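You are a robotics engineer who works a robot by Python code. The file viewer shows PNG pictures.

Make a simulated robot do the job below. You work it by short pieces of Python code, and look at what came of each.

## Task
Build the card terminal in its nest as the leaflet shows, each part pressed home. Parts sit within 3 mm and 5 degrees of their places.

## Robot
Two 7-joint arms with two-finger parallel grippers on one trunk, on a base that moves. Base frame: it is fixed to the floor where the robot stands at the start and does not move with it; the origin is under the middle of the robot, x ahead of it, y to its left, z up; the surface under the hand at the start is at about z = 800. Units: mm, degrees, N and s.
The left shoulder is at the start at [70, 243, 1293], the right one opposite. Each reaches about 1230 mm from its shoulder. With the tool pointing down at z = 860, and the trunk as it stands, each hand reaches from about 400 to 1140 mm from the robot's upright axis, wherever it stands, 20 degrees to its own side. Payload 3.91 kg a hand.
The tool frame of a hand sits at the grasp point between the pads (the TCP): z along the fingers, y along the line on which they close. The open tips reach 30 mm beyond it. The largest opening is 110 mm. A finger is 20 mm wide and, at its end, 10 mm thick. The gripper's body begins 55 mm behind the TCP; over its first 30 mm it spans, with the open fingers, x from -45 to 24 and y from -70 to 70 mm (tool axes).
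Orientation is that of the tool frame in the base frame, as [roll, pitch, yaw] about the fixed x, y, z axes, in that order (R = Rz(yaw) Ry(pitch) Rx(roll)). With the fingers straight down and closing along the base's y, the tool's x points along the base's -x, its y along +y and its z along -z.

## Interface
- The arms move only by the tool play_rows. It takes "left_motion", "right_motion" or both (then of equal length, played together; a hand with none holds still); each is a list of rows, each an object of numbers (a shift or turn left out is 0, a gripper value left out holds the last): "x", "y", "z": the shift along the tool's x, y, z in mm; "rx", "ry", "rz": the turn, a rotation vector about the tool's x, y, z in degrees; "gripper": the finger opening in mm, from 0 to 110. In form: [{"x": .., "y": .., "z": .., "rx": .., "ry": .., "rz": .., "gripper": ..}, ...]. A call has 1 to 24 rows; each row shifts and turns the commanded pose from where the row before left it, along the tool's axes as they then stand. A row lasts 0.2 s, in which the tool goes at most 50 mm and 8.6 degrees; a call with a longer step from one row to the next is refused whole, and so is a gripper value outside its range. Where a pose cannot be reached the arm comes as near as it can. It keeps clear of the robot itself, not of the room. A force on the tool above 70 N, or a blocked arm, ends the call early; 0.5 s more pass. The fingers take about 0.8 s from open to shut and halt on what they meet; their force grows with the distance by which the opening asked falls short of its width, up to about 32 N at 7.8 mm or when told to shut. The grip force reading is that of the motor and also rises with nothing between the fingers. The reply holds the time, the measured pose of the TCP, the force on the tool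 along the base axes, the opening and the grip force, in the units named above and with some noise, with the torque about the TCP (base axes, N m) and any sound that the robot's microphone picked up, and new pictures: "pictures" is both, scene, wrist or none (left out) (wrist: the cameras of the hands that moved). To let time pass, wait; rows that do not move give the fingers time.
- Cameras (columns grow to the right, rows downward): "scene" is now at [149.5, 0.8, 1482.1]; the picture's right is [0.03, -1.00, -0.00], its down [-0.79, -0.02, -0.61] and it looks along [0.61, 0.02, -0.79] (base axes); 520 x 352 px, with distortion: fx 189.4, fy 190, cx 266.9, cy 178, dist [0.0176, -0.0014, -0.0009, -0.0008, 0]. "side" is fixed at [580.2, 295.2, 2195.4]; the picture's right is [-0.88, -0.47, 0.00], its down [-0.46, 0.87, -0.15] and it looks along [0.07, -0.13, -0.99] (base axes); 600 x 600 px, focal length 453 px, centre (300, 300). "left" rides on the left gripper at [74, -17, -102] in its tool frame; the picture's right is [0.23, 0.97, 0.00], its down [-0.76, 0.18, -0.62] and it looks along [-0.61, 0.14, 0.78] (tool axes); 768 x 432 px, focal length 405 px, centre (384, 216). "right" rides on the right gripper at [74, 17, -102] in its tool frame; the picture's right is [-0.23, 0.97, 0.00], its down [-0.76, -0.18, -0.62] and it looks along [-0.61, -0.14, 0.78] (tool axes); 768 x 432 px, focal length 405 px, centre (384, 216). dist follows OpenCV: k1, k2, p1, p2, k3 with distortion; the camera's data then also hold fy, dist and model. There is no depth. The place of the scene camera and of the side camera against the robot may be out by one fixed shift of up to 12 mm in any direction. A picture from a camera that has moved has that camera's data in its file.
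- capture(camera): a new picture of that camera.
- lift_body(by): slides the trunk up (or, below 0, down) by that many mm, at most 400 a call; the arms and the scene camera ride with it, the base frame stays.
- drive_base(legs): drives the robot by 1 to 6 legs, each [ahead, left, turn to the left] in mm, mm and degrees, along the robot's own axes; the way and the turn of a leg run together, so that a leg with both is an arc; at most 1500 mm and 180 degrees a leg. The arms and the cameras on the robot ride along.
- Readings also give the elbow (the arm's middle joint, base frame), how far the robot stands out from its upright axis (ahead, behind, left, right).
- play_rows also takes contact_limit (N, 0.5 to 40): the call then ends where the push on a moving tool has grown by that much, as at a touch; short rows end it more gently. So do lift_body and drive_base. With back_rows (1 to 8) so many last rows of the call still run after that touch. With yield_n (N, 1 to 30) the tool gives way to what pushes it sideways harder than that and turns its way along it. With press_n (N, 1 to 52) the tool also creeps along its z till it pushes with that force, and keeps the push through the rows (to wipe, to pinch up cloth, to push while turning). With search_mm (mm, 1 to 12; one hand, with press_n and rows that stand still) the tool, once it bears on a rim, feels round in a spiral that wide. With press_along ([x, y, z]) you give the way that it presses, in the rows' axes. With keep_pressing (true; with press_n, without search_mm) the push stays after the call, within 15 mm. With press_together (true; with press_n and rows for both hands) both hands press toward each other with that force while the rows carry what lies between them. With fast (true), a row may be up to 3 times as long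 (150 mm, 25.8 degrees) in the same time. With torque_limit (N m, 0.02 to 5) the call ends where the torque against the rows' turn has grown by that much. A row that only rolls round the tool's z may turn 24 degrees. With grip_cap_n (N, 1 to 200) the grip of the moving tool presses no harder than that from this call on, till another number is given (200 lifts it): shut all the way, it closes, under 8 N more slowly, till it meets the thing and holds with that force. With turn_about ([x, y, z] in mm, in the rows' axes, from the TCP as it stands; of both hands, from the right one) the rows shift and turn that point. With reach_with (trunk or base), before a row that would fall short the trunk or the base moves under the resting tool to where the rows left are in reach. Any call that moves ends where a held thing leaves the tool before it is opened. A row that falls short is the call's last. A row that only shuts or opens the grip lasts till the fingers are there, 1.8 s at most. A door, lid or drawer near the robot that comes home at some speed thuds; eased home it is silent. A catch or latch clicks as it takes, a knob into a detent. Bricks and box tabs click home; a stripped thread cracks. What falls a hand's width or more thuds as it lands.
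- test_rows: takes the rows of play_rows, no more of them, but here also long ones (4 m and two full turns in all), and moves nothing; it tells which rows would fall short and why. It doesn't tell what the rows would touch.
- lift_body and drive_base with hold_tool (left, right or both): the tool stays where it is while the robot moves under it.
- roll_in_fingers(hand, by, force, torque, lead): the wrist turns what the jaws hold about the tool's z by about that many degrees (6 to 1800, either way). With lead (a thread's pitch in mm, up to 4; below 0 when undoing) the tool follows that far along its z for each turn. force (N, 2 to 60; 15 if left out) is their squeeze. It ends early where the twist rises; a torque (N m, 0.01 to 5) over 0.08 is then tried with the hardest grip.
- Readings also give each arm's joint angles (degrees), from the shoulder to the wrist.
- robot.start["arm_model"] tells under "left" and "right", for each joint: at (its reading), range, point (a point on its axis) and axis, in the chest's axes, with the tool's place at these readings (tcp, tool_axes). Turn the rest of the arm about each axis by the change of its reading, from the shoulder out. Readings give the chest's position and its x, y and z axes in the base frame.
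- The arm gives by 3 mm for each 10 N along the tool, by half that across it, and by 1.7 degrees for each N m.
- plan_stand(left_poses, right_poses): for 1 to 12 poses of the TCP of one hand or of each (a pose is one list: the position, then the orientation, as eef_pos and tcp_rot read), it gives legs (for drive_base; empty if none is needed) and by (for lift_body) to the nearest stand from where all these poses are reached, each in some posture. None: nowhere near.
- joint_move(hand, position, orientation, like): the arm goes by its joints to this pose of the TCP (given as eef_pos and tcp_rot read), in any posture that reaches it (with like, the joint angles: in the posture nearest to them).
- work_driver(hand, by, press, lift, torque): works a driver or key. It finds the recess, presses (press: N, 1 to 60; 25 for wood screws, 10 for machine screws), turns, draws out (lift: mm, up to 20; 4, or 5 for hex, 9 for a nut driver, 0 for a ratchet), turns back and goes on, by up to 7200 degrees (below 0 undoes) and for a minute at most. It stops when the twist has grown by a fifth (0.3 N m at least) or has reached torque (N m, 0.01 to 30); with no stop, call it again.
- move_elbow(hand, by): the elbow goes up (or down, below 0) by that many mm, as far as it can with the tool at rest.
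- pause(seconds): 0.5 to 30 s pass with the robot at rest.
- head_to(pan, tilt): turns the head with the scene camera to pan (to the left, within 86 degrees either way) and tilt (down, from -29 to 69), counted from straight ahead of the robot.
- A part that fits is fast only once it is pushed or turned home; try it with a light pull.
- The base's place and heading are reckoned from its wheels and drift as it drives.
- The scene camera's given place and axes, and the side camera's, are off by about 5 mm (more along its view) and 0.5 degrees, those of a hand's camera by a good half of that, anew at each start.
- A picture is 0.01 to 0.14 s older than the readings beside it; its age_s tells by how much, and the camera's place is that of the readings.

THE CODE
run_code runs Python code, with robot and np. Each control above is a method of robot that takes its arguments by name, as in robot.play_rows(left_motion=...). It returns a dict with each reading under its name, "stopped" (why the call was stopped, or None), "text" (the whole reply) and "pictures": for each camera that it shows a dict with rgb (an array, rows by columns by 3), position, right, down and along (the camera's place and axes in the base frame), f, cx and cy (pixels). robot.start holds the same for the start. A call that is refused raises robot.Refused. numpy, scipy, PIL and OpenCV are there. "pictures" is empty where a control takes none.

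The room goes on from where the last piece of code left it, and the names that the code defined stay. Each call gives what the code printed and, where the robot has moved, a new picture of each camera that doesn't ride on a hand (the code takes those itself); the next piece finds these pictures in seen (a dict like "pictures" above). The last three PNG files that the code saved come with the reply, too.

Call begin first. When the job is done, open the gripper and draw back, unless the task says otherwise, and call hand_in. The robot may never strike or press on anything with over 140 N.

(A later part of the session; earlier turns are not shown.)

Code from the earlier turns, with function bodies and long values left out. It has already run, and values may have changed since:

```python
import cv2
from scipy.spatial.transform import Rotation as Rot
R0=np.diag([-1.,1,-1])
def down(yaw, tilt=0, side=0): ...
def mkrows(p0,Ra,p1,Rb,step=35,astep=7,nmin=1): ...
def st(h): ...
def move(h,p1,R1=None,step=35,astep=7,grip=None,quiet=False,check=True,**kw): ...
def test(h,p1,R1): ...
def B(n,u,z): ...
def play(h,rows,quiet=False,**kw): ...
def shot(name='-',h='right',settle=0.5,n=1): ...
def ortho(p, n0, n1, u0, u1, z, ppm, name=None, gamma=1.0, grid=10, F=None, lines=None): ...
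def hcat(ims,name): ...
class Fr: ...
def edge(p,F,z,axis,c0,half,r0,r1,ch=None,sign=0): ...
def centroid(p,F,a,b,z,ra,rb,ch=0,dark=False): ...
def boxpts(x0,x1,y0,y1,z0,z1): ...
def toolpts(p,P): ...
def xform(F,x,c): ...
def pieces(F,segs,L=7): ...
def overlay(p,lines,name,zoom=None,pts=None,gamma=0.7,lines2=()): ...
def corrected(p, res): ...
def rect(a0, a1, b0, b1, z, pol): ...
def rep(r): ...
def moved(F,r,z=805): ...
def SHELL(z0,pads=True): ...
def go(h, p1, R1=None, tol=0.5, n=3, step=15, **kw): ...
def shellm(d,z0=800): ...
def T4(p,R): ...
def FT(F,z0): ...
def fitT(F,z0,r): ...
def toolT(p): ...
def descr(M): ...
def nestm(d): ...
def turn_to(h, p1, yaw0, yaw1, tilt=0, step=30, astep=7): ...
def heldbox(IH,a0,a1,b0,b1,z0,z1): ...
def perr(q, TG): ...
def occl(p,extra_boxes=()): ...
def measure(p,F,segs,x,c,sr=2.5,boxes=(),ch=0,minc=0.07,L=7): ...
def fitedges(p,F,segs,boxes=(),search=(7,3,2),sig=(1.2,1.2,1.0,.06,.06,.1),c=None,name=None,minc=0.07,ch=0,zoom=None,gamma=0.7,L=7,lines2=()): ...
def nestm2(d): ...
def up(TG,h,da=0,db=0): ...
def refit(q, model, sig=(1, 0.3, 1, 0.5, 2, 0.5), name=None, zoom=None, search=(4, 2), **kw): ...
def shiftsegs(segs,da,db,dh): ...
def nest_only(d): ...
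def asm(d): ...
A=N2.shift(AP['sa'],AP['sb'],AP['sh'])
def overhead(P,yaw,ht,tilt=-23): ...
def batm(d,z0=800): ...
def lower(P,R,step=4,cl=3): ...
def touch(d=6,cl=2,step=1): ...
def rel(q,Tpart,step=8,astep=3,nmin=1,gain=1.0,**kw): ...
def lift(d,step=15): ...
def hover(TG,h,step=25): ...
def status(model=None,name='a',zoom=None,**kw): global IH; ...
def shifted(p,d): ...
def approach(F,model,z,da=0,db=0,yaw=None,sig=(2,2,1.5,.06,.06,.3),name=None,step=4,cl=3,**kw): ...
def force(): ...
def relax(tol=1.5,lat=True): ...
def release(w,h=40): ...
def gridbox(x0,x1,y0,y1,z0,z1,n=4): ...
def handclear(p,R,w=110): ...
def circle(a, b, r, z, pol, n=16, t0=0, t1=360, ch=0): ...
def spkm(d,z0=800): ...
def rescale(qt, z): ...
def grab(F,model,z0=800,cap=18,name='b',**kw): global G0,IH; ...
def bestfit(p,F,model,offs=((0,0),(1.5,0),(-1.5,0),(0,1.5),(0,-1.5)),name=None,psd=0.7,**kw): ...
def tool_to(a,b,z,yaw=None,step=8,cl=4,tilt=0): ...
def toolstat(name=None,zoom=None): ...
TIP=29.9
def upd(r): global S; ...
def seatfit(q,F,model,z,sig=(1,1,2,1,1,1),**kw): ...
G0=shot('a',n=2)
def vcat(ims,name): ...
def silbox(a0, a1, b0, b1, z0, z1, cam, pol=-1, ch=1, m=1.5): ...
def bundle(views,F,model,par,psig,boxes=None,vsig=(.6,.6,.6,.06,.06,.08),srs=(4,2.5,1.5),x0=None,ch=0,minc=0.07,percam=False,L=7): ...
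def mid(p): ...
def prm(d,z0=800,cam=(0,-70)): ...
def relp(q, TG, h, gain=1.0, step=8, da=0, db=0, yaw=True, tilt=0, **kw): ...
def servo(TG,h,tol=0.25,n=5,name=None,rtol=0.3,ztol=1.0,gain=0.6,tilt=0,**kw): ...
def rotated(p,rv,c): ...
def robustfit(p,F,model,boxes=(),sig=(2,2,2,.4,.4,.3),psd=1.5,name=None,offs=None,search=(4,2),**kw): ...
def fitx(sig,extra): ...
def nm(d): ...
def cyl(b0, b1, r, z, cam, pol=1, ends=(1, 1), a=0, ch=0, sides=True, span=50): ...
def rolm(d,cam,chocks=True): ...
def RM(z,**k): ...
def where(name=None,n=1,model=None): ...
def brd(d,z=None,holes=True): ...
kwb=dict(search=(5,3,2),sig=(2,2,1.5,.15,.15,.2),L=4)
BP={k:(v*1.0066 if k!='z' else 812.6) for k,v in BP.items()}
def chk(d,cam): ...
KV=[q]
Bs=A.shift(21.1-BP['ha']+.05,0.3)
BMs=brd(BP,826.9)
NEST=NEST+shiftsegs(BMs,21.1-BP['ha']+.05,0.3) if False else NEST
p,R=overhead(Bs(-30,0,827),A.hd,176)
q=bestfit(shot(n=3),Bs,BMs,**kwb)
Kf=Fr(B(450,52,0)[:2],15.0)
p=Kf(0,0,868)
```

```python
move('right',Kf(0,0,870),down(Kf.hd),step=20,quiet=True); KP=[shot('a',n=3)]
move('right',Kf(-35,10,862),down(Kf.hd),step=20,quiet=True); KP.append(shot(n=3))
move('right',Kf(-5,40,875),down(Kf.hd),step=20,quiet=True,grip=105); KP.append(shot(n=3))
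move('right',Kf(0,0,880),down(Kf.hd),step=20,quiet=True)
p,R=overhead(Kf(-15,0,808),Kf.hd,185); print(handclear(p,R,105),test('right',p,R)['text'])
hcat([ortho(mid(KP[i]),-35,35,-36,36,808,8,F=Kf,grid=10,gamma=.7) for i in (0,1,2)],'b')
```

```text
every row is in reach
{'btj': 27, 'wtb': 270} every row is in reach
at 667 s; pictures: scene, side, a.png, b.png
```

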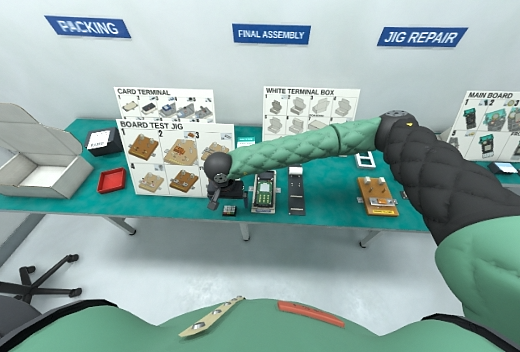

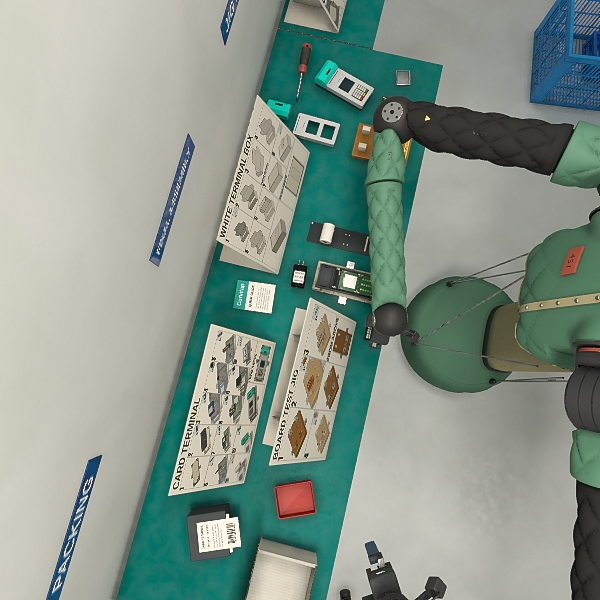

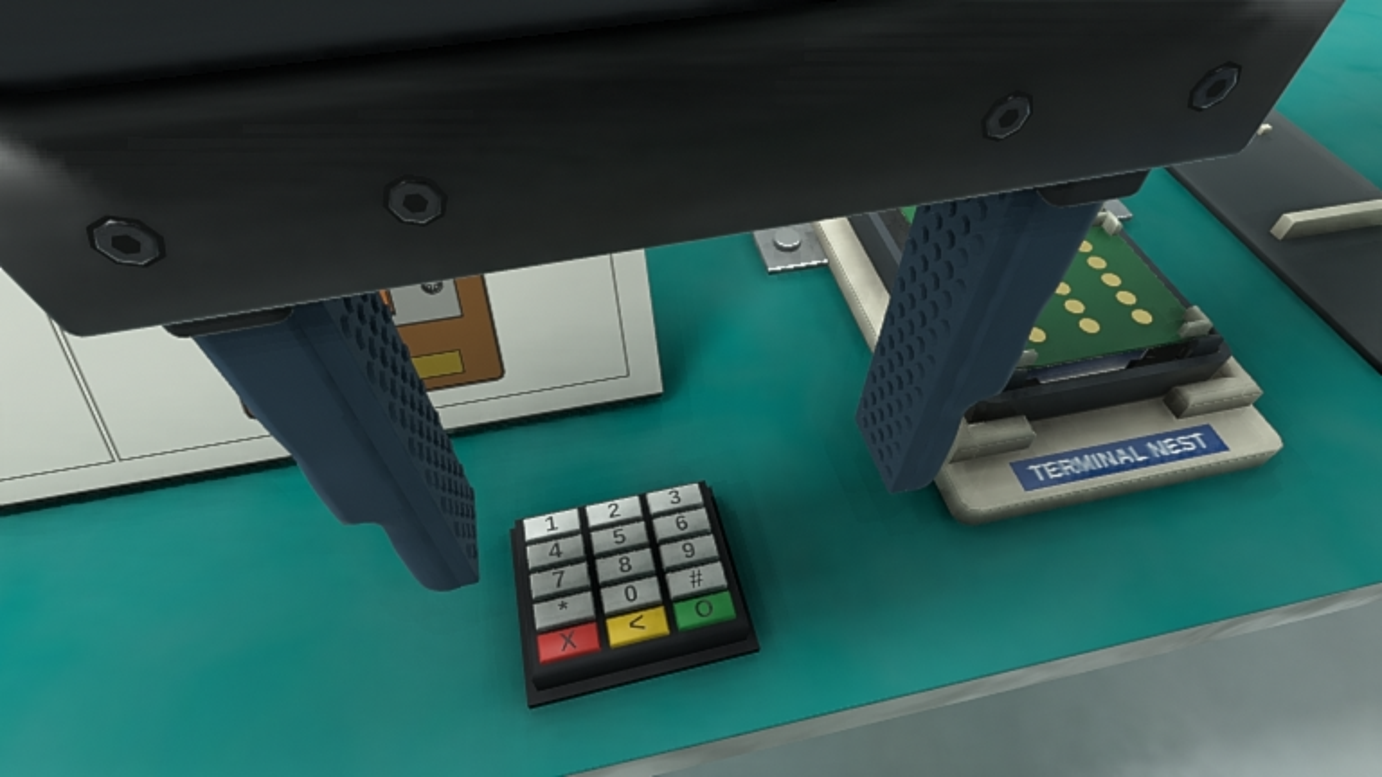

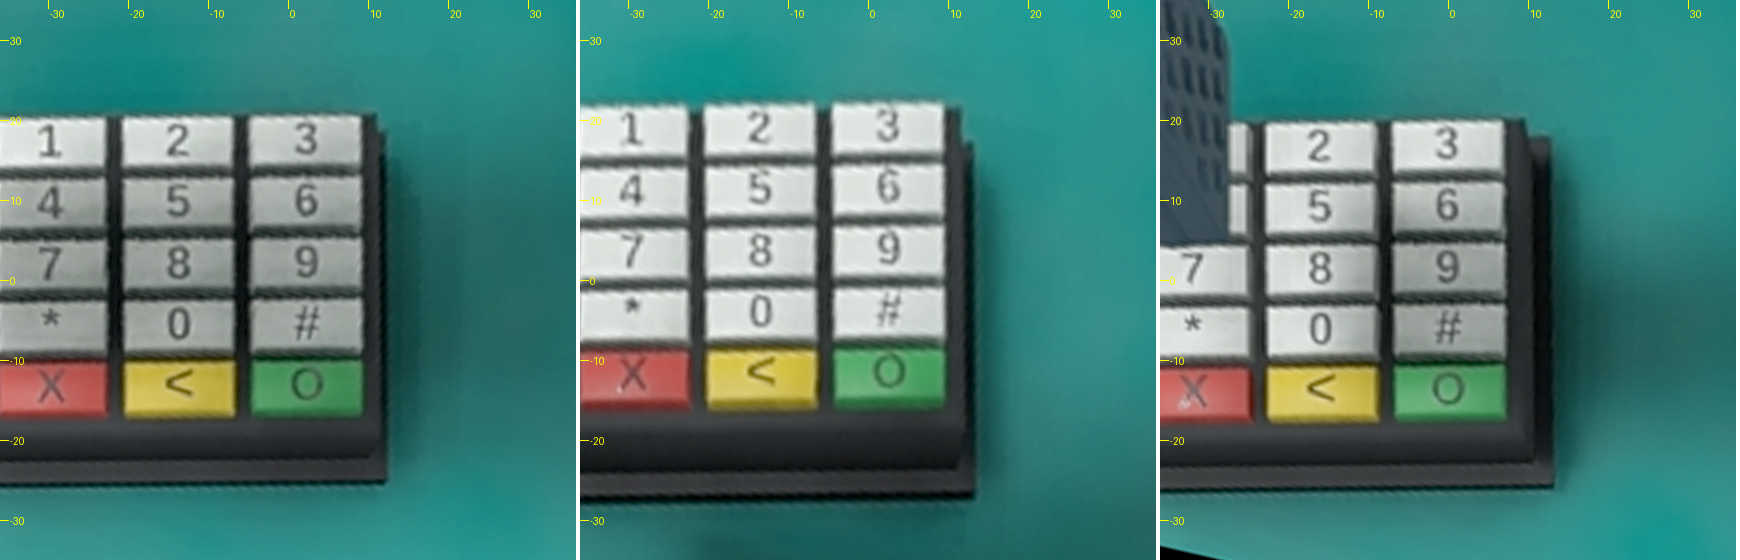

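```python
Kf=Kf.shift(-.5,-14)
p,R=overhead(Kf(-30,0,808),Kf.hd,180,tilt=-15); print(handclear(p,R,105),test('right',p,R)['text'],Kf.inv(p))
move('right',p,R,step=15,quiet=True); KP.append(shot(n=3))
move('right',Kf(0,.7,858),down(Kf.hd),step=15,quiet=True,grip=80); KP.append(shot('a',n=3))
def kpm(d,cam,z0=800.):
    S_=silbox(-d['L'],d['L'],-d['W'],d['W'],z0,z0+d['fh'],cam,pol=-1,ch=1,m=2)
    if cam[0]<-25: S_=[S_[0],S_[2],S_[3]]
    z=z0+d['kh']
    for i in range(-2,3):
        for j in(-1,0,1):
            a=d['ka']+i*d['pa']; b=d['kb']+j*d['pb']; ch=(0 if j<1 else 1) if i==-2 else 0
            s=rect(a-d['kl'],a+d['kl'],b-d['kw'],b+d['kw'],z,1)
            S_+=[s[0]+(ch,),s[1]+(ch,),s[2]+(ch,)]
    return S_
par=dict(L=22.5,W=27.2,fh=1.5,kh=12,ka=0,kb=0,pa=7.64,pb=16.3*.98,kl=3.1,kw=6.9); psig=dict(L=.3,W=.3,fh=.5,kh=2,ka=.05,kb=.05,pa=.1,pb=.3,kl=.5,kw=.5,_a=3,_b=3)
vs=[mid(p) for p in KP]
KPp,Kf2,KPr=bundle(vs,Kf,kpm,par,psig,percam=True,vsig=(.7,.7,.7,.12,.12,.12),srs=(5,3,2,1.5),L=5); print(Kf.inv(Kf2.o),Kf2.hd)
for i,nm_ in ((3,'b'),(4,'c')): overlay(KPr[i],[np.array([Kf2(*s[0]),Kf2(*s[1])]) for s in kpm(KPp,Kf2.inv(KPr[i]['position']))],nm_,(250,0,520,200))
```

```text
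every row is in reach
{'btj': 35, 'wtb': 278} every row is in reach [ 15.08  17.   870.32]
{'L': '22.52±0.26', 'W': '27.16±0.08', 'fh': '2.31±0.37', 'kh': '13.64±0.25', 'ka': '0.00±0.05', 'kb': '-0.06±0.03', 'pa': '7.41±0.02', 'pb': '15.43±0.04', 'kl': '3.13±0.27', 'kw': '6.61±0.03', '_a': '-0.79±0.45', '_b': '0.20±0.35', '_h': '0.56±0.08'}
 view 0 101 rms 0.08 [ 0.39  0.14 -0.2  -0.02 -0.02 -0.04]
 view 1 91 rms 0.11 [ 0.33 -0.4   0.08 -0.06 -0.03 -0.04]
 view 2 86 rms 0.12 [-0.28  0.44 -0.08  0.06  0.04  0.03]
 view 3 101 rms 0.09 [-0.37 -0.15 -0.7  -0.04  0.01  0.03]
 view 4 101 rms 0.10 [-0.1  -0.05  0.49 -0.09 -0.03  0.02]
[-0.79  0.2   0.  ] 15.55778539424821
at 671 s; pictures: scene, side, a.png, b.png, c.png
```

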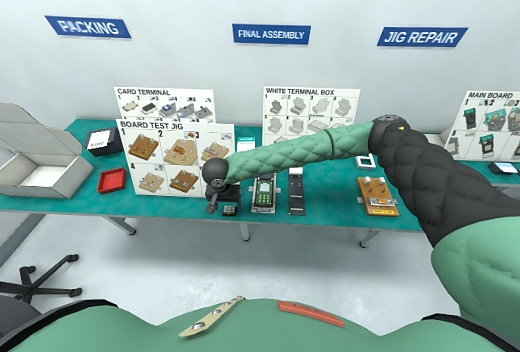

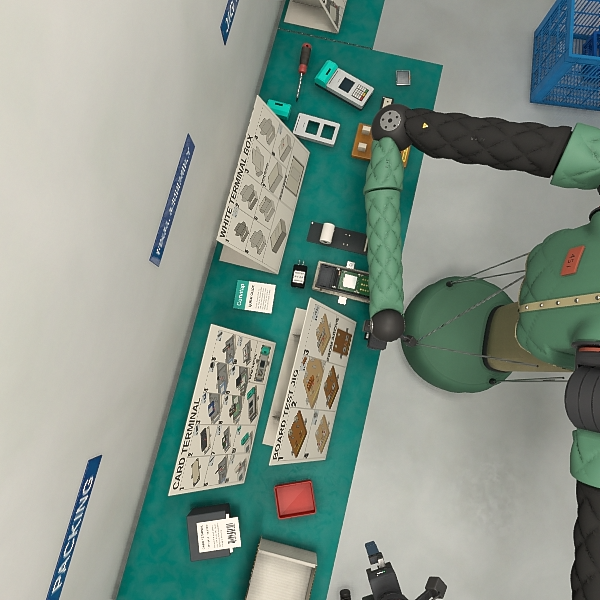

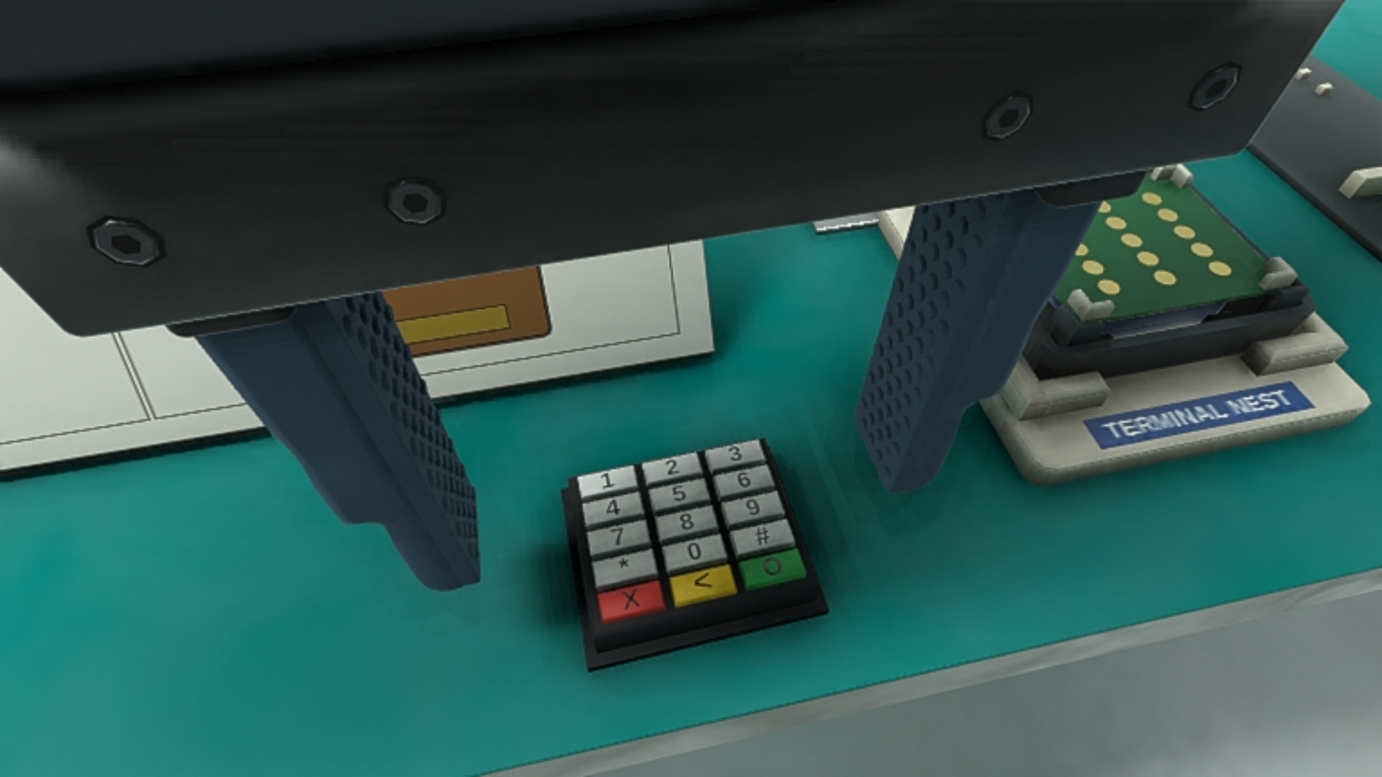

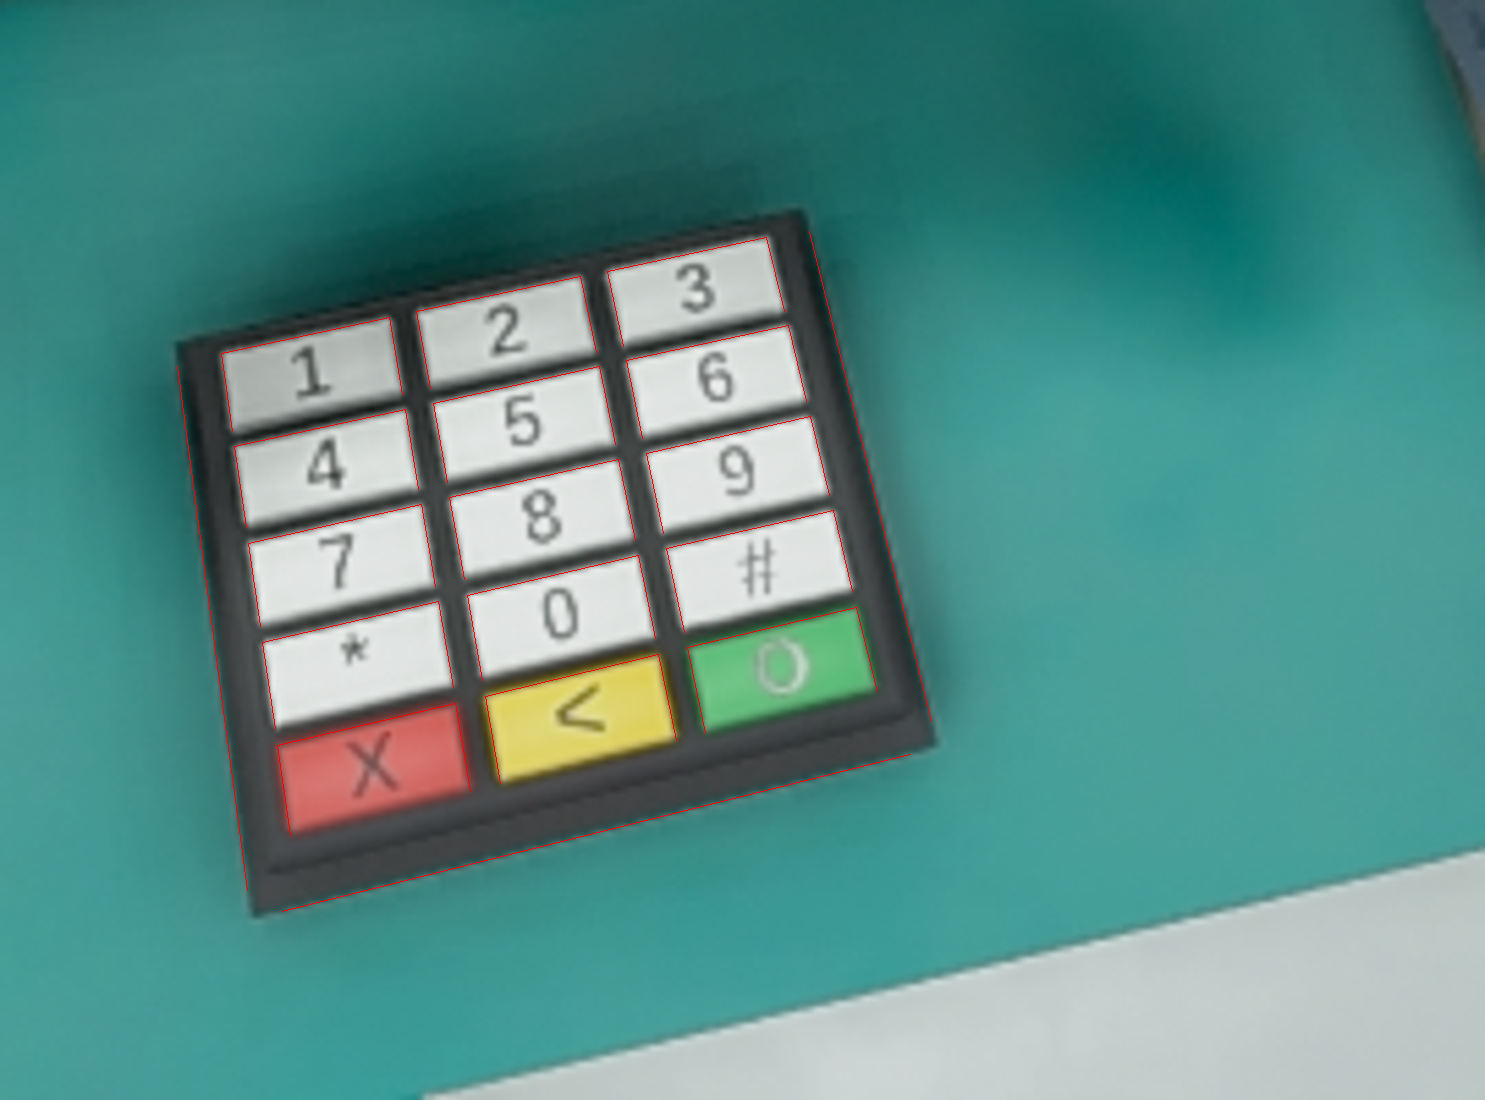

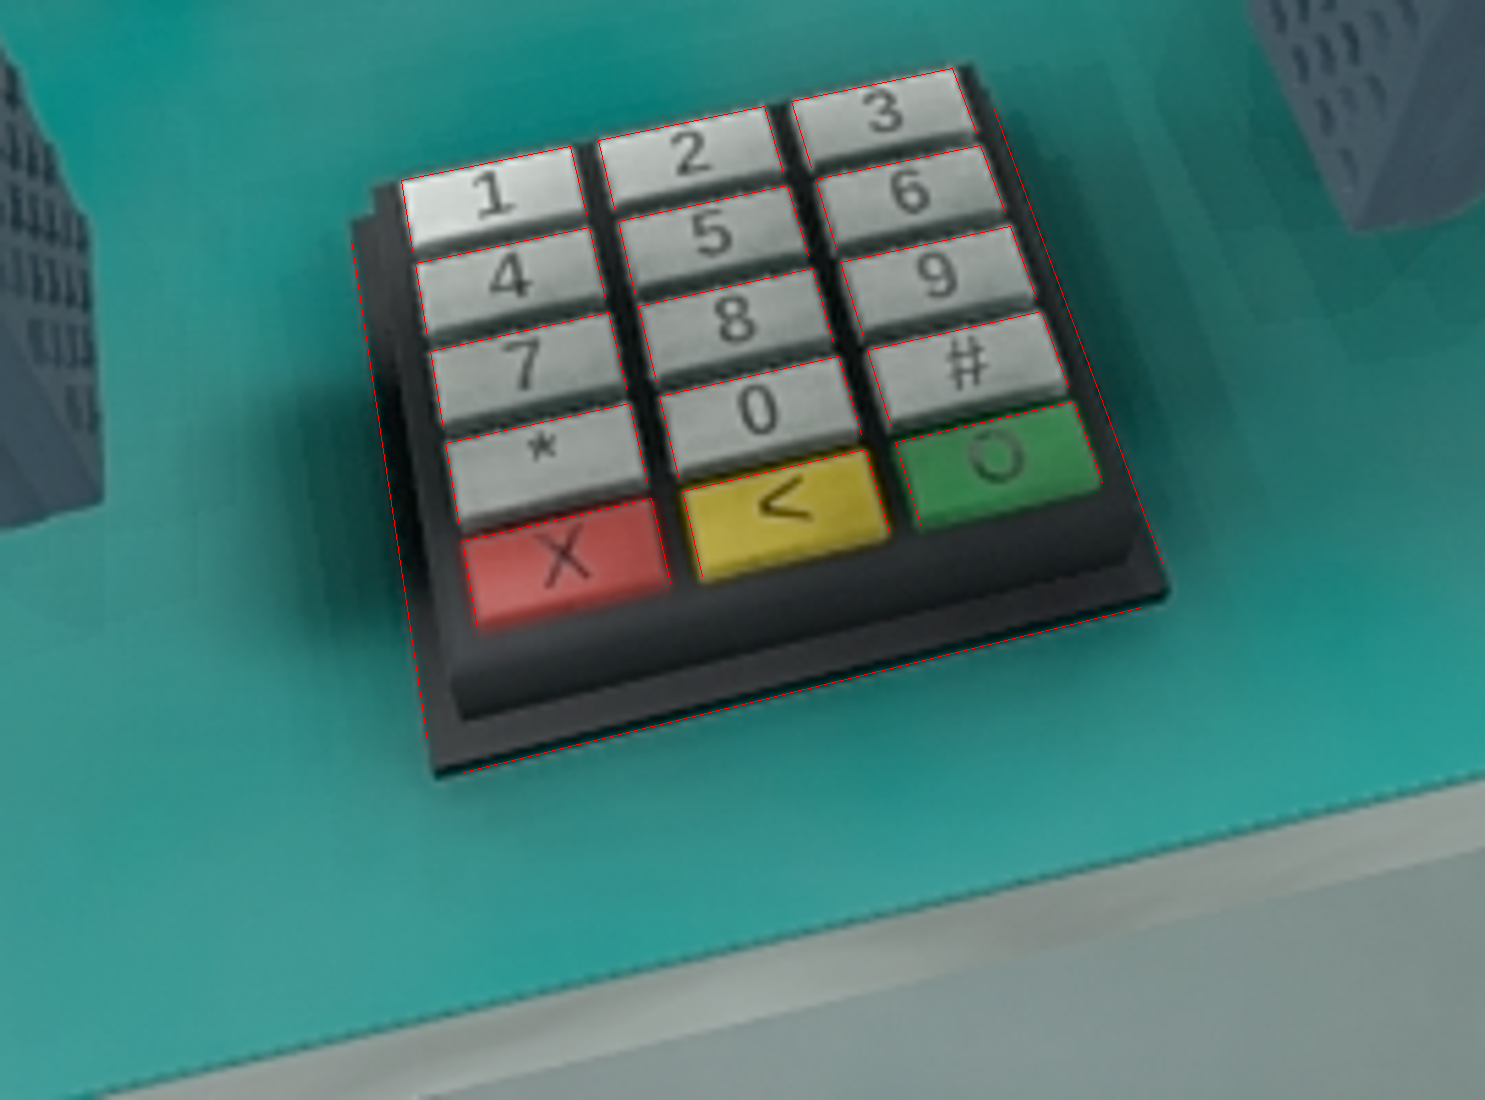

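```python
Kf=Kf2; KM=kpm(KPp,(-74,-17,940)); kwk=dict(search=(4,2),sig=(2,2,1.5,.15,.15,.2),L=5)
play('right',[dict(gripper=66)],quiet=True)
approach(Kf,KM,842,db=.7,step=6,**kwk)
approach(Kf,KM,833.2,db=.7,**kwk)
def settle(F,model,da,db,zg,yaw=None,n=4,ta=1.5,tb=.6,tz=.35,**kw):
    for i in range(n):
        q=approach(F,model,None,**kw); e=F.inv(q['tp'])-[da,db,zg]; Rd=down(F.hd if yaw is None else yaw); rv=np.degrees(Rot.from_matrix(q['tR']@Rd.T).as_rotvec()); print('   ',e,rv)
        if abs(e[2])<tz and abs(e[1])<tb and abs(e[0])<ta: break
        if i<n-1: play('right',mkrows(q['tp'],q['tR'],q['tp']-(F.ea*e[0]+F.eb*e[1])*.6-np.array([0,0,e[2]*.8]),Rd,3,3),quiet=True,contact_limit=3)
    return q
q=settle(Kf,KM,0,.7,833.0,tz=.45,**kwk)
grab(Kf,KM,z0=800,cap=18,name=None,**kwk)
KM0=kpm(KPp,(-74,-17,140),0.)
lift(6,2); q=shot(n=2); IH=refit(q,KM0,sig=(1,1,1,1,2,1),name='a',L=5,zoom=(200,20,570,290)); print(descr(IH@T4([0,0,0],R0))); st('right')
```

```text
at [  0.17  -0.89 857.73] n 101 rms 0.11 off [-0.34  0.83 -0.49]
  at [  1.08   2.06 841.6 ] n 101 rms 0.16 off [-0.28  0.37 -0.52]
  at [ -0.4   -0.48 832.23] n 101 rms 0.17 off [ 0.16 -0.19 -1.05]
    [-0.4  -1.18 -0.77] [-0.06  0.09  0.01]
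  at [ -0.47   0.78 833.29] n 101 rms 0.18 off [-0.56  0.5  -1.32]
    [-0.47  0.08  0.29] [-0.1   0.09 -0.01]
right t 677.3 pos [441.5, 83.4, 834.5] rot [179.9, -0.2, -164.4] F [0.0, 0.1, 0.7] M [0.02, 0.05, 0.06] w 47.0 gf 15.7 stop None
n 82 rms 0.17 x [ 0.05 -1.04  1.06 -0.08 -0.08  0.05] sd [0.29 0.36 0.27 0.13 0.13 0.1 ]
in hand xyz [ 0.05  0.71 33.36] rotvec [ 0.2  -0.16 -0.1 ]
  refit n 80 rms 0.12 x [ 0.38 -0.11 -0.42 -0.36 -0.46 -0.13] sd [0.17 0.08 0.22 0.3  0.29 0.18]
xyz [-0.33  0.59 33.78] rotvec [ 0.57 -0.62  0.03]
right t 679.3 pos [441.2, 83.1, 840.5] rot [180.0, -0.2, -164.4] F [0.1, -0.2, -0.3] M [0.01, -0.01, 0.01] w 47.0 gf 15.7 stop None
at 679 s; pictures: scene, side, a.png
```

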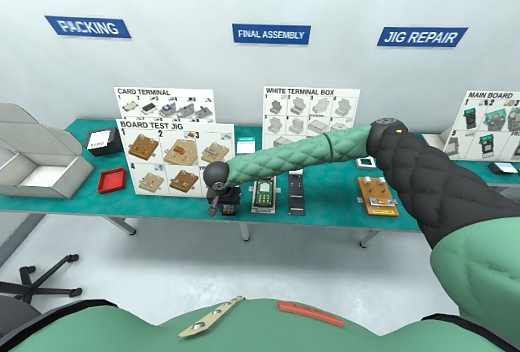

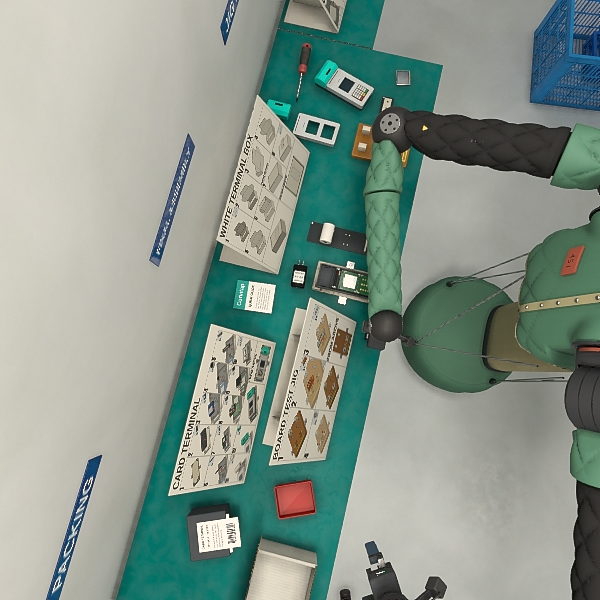

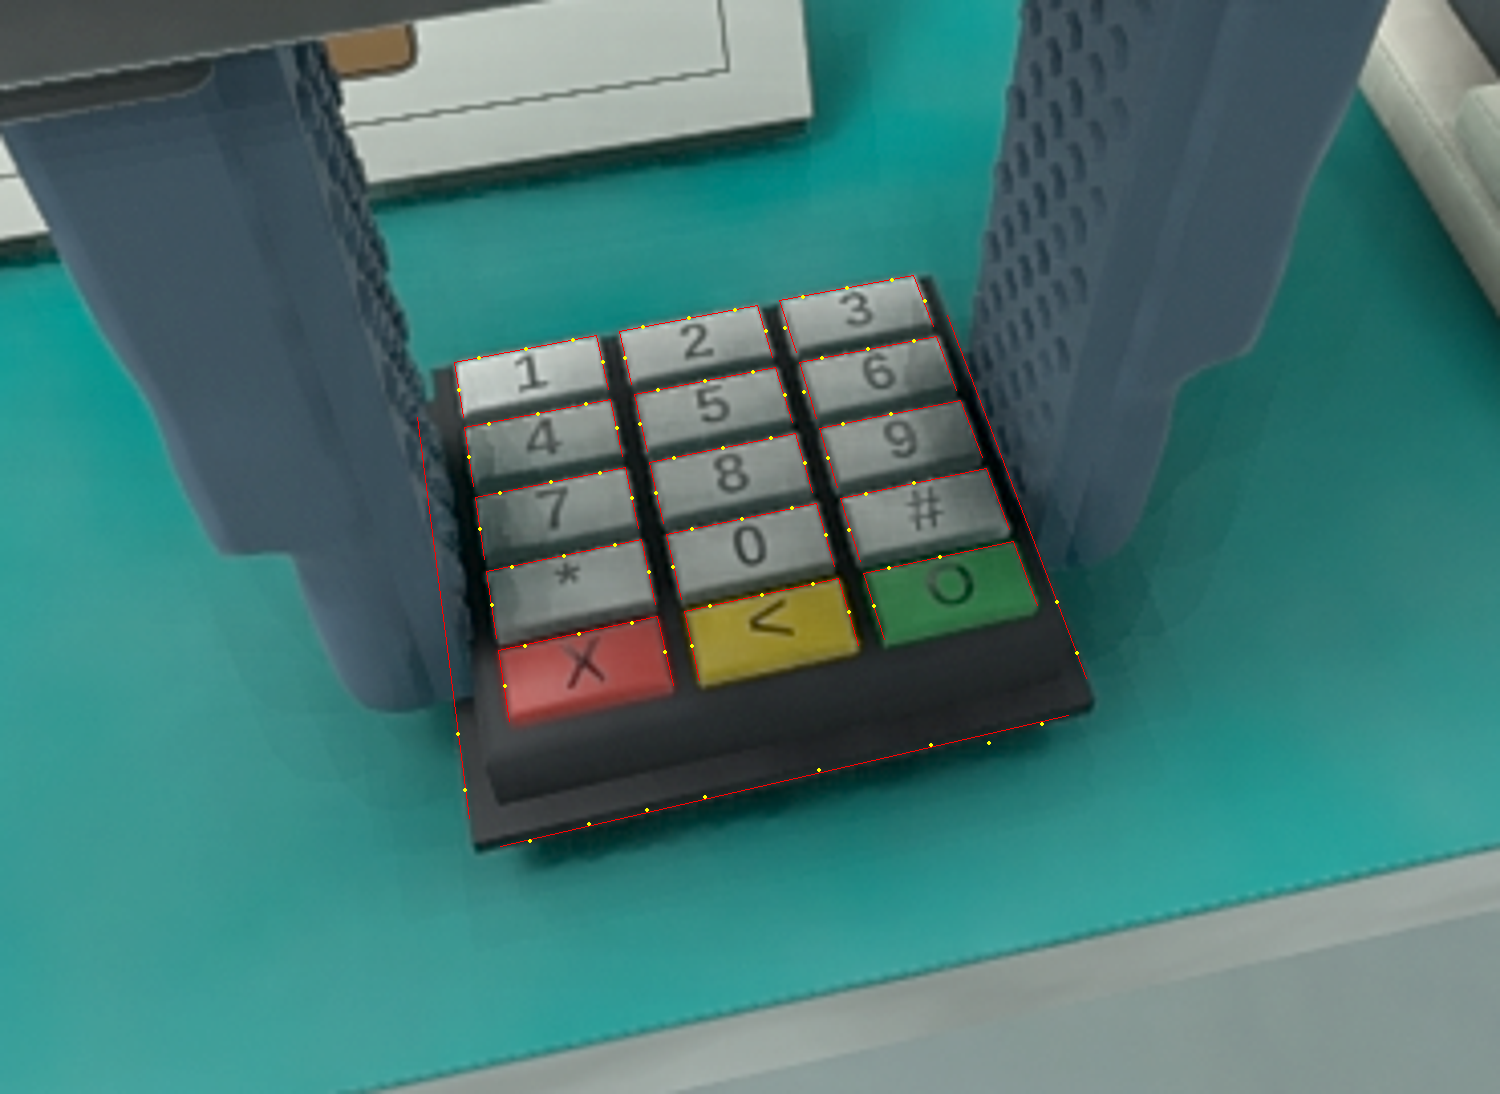

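```python
def drift(p,q,box):
    x0,y0,x1,y1=box; g=lambda p:p['rgb'][::-1,::-1][y0:y1,x0:x1].astype(np.float32).mean(2)
    Wm=np.eye(2,3,dtype=np.float32); cc,Wm=cv2.findTransformECC(g(p),g(q),Wm,cv2.MOTION_TRANSLATION); return Wm[:,2],cc
print(drift(G0,q,(330,240,440,300)))
lift(10,4); q2=shot(); print(drift(G0,q2,(330,240,440,300)))
IH=np.linalg.inv(toolT(G0))@FT(Kf,800); IH[:3,3]=[-.1,.68,33.5]
HB=[heldbox(IH,-23.5,23.5,-28,28,0,14)]
NESTC=list(NEST); NEST=NESTC+shiftsegs([s for s in BMs if s[0][0]>0 or s[1][0]>0],*A.inv(Bs.o)[:2],0)
TG=FT(Bs.shift(-30.45,0),826.9)
lift(32,8); q2=shot(); print(drift(G0,q2,(330,240,440,300)))
hover(TG,20,step=15); hover(TG,10,step=4)
q=where('a',n=2); print(perr(q,TG),q['off'],q['all'],q['fit']['sd'],q['fit']['rms'],drift(G0,q,(330,240,440,300)))
```

```text
(array([ 0.01, -0.01], dtype=float32), 0.9997149396182881)
(array([-0.  , -0.03], dtype=float32), 0.9995208086960328)
(array([-0.03, -0.09], dtype=float32), 0.9972397750256686)
(array([1.83, 0.35, 9.32]), array([ 0.23, -0.45, -0.17])) [ 0.01 -0.36 -0.97] [70, 70, 70, 70, 70] [0.22 0.19 0.19 0.04 0.09 0.05] 0.05887737958109477 (array([-0.03, -0.06], dtype=float32), 0.9911555173079796)
at 687 s; pictures: scene, side, a.png
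```

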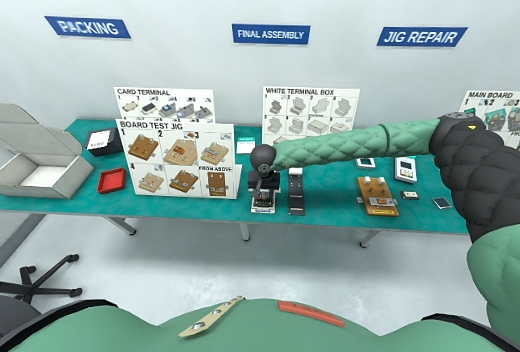

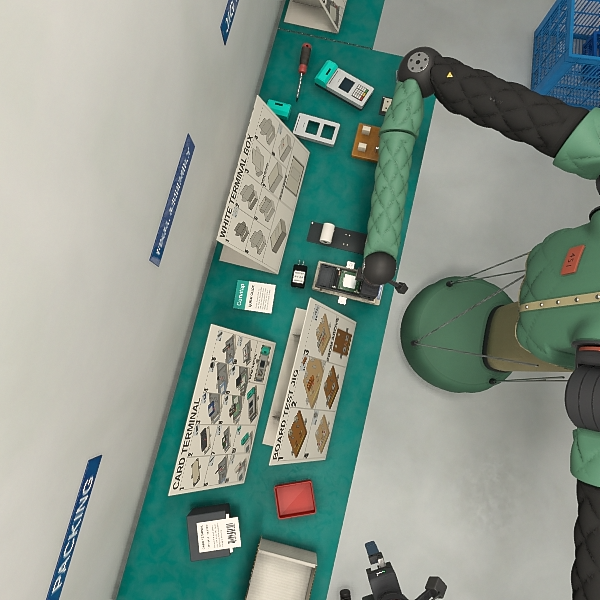

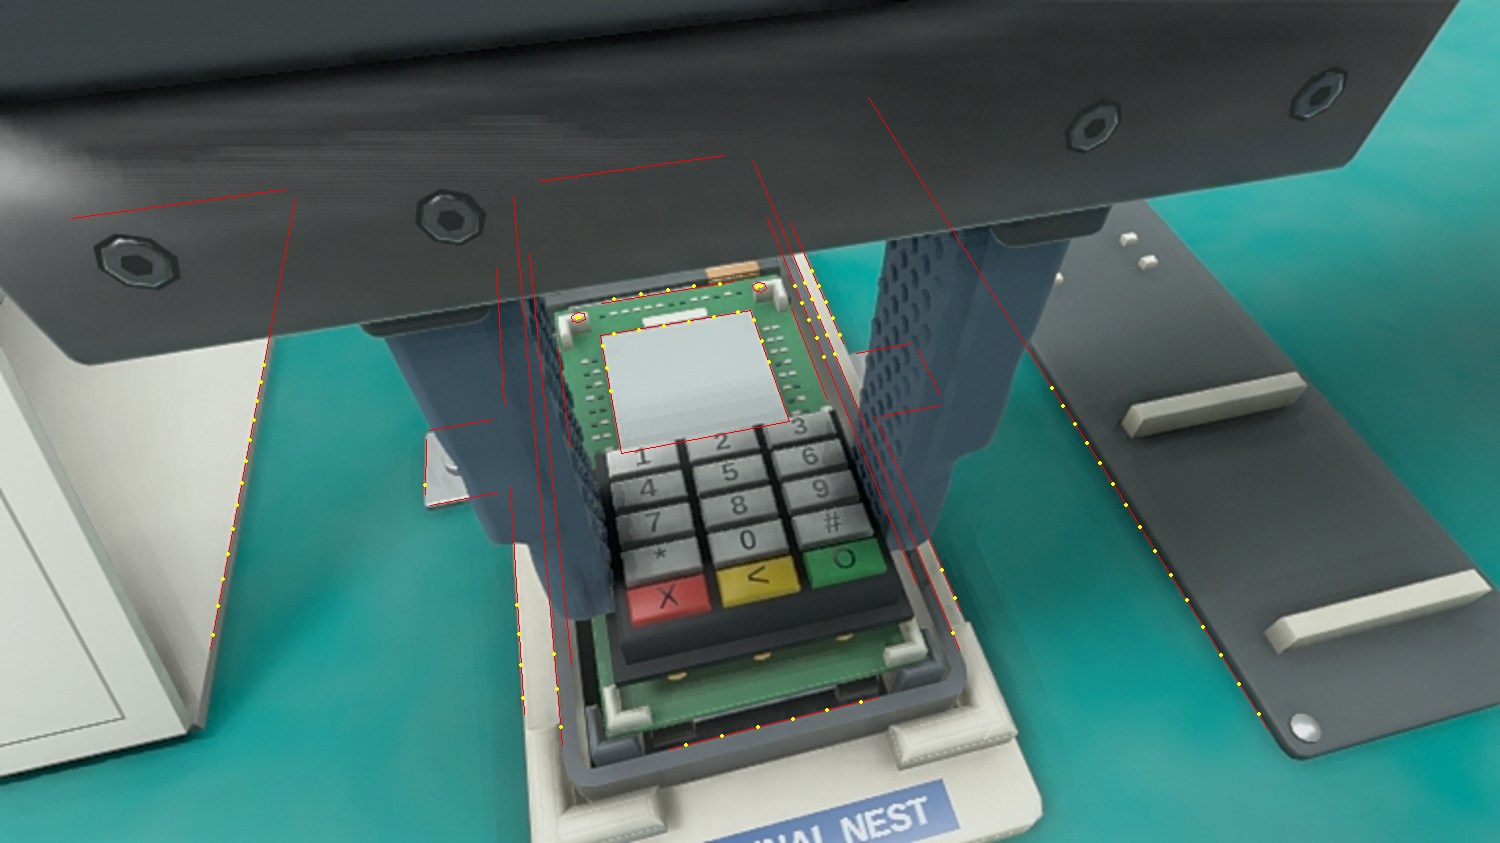

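```python
q=servo(TG,5,contact_limit=3,step=3,n=6,gain=.5,tol=.35,tilt=.3)
overlay(q,[],'b',(270,20,530,200),gamma=.6)
r=relp(q,TG,-2,gain=.5,step=.8,contact_limit=4)
q=status(None,name='a',zoom=(270,20,530,200)); print(drift(G0,q,(330,240,440,300)))
```

```text
servo [1.86 0.28 9.37] [ 0.23 -0.45 -0.17] n 81 rms 0.06 F [-0.2, -0.1, 0.3]
  servo [ 0.03 -0.27  3.78] [ 0.23 -0.46 -0.17] n 70 rms 0.07 F [0.3, 0.5, -0.1]
  servo [ 0.05 -0.11  5.45] [ 0.15  0.08 -0.18] n 71 rms 0.07 F [0.4, 0.2, -0.2]
STATUS part [1.  0.3 0.2] [0.16 0.16 0.3 ] F [ 0.1  -0.39  2.3 ] M [-0.02, -0.04, 0.01] w 47.0
(array([-0.03,  0.23], dtype=float32), 0.9820366973970986)
at 692 s; pictures: scene, side, b.png, a.png
```

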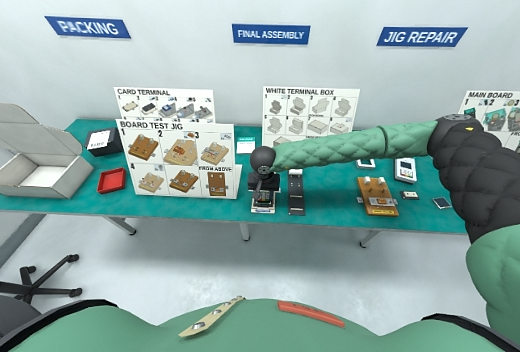

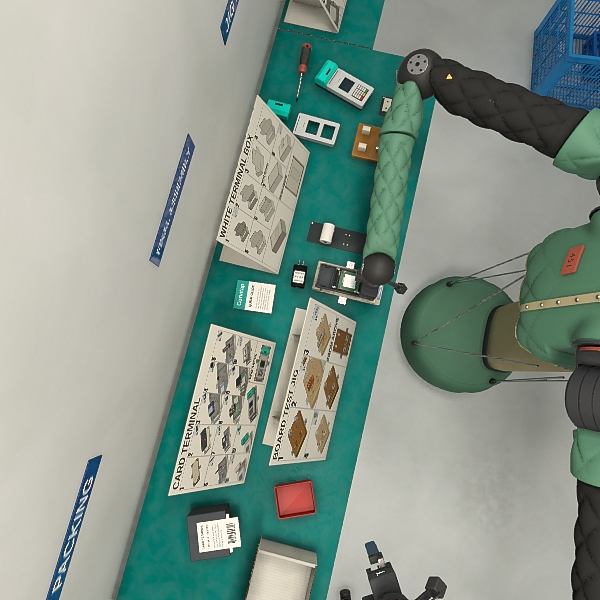

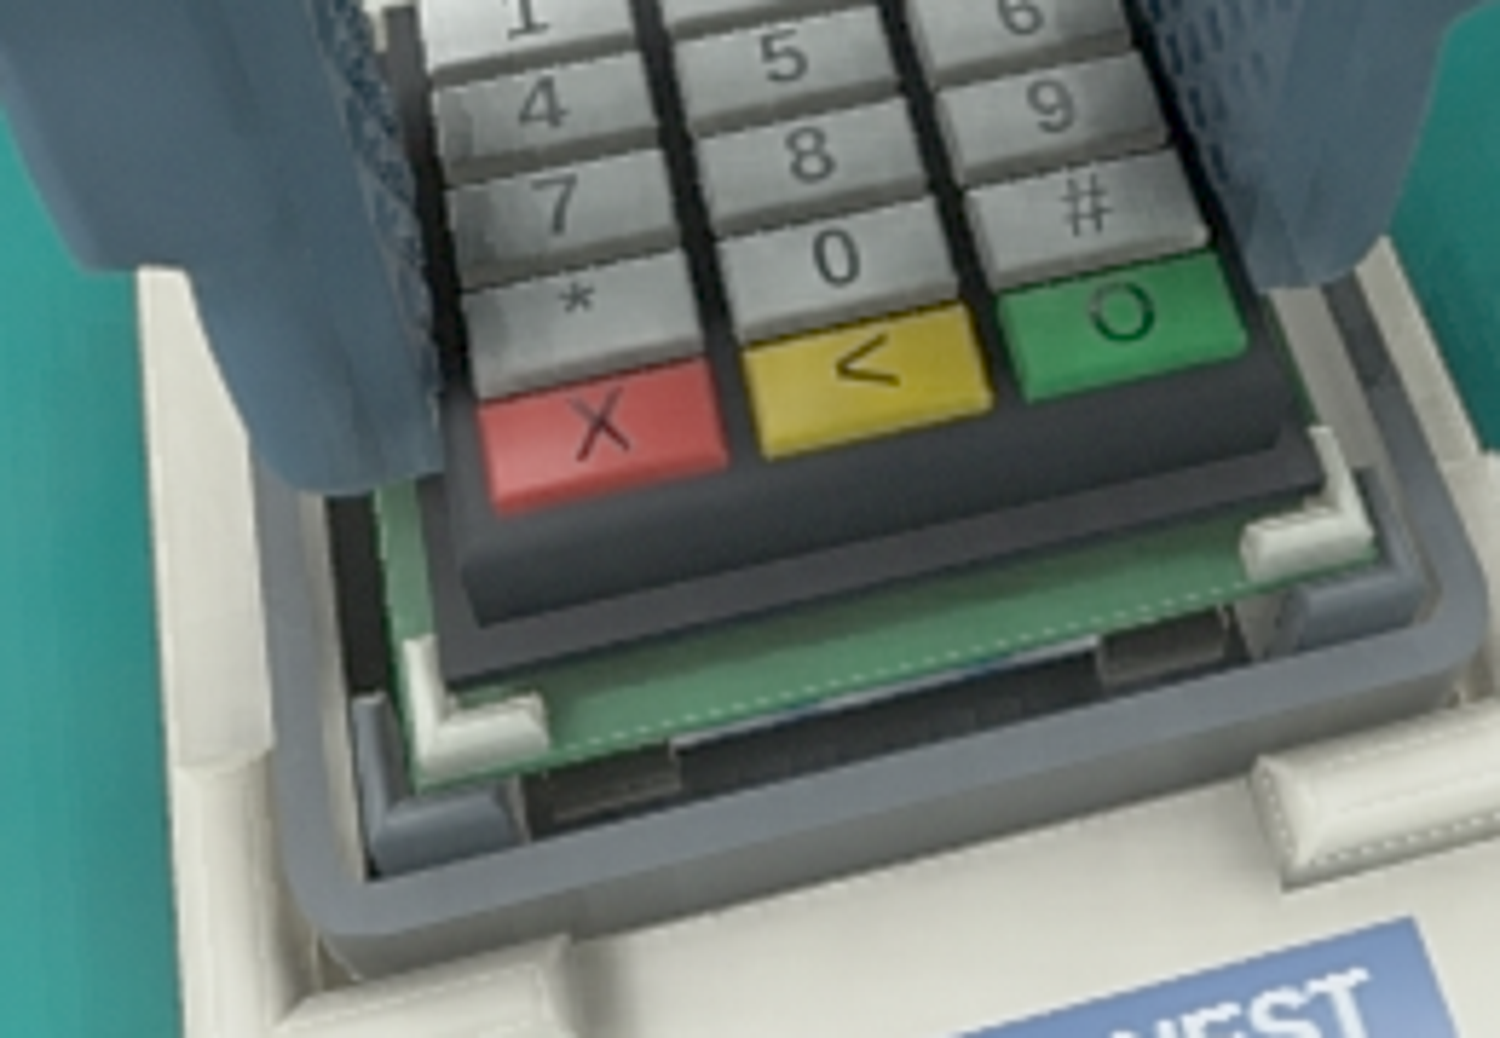

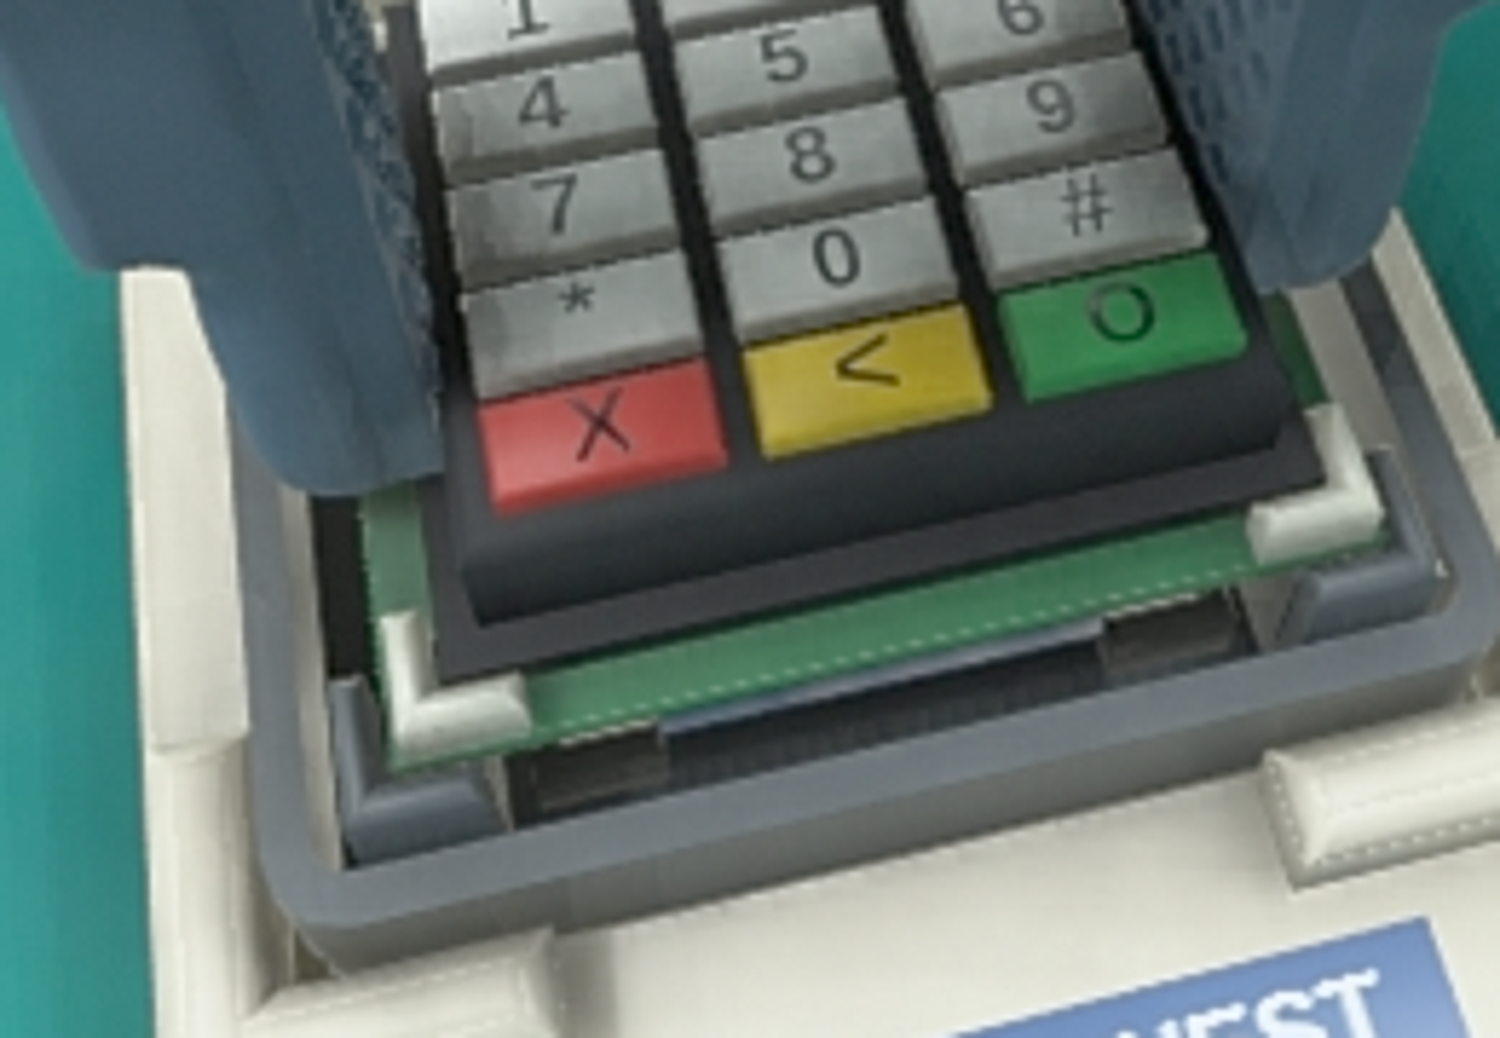

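```python
play('right',[dict(x=.7)],quiet=True)
r=play('right',[dict(x=0)]*8,press_n=12)
q=status(KM0,name='a',zoom=(270,20,530,250),L=5,sig=(1,1,1,1,2,1))
```

```text
right t 694.3 pos [525.1, -34.3, 860.5] rot [179.7, -0.4, -165.9] F [-1.2, -1.7, 11.5] M [-0.03, 0.0, -0.04] w 47.0 gf 15.4 stop None
  refit n 82 rms 0.13 x [-0.07 -0.07  0.08 -0.45 -0.31 -0.2 ] sd [0.14 0.08 0.19 0.31 0.27 0.17]
STATUS part [0.94 0.36 0.16] [-0.27 -0.14  0.09] F [-1.12  0.34 11.2 ] M [-0.06, 0.01, -0.06] w 47.0
at 695 s; pictures: scene, side, a.png
```

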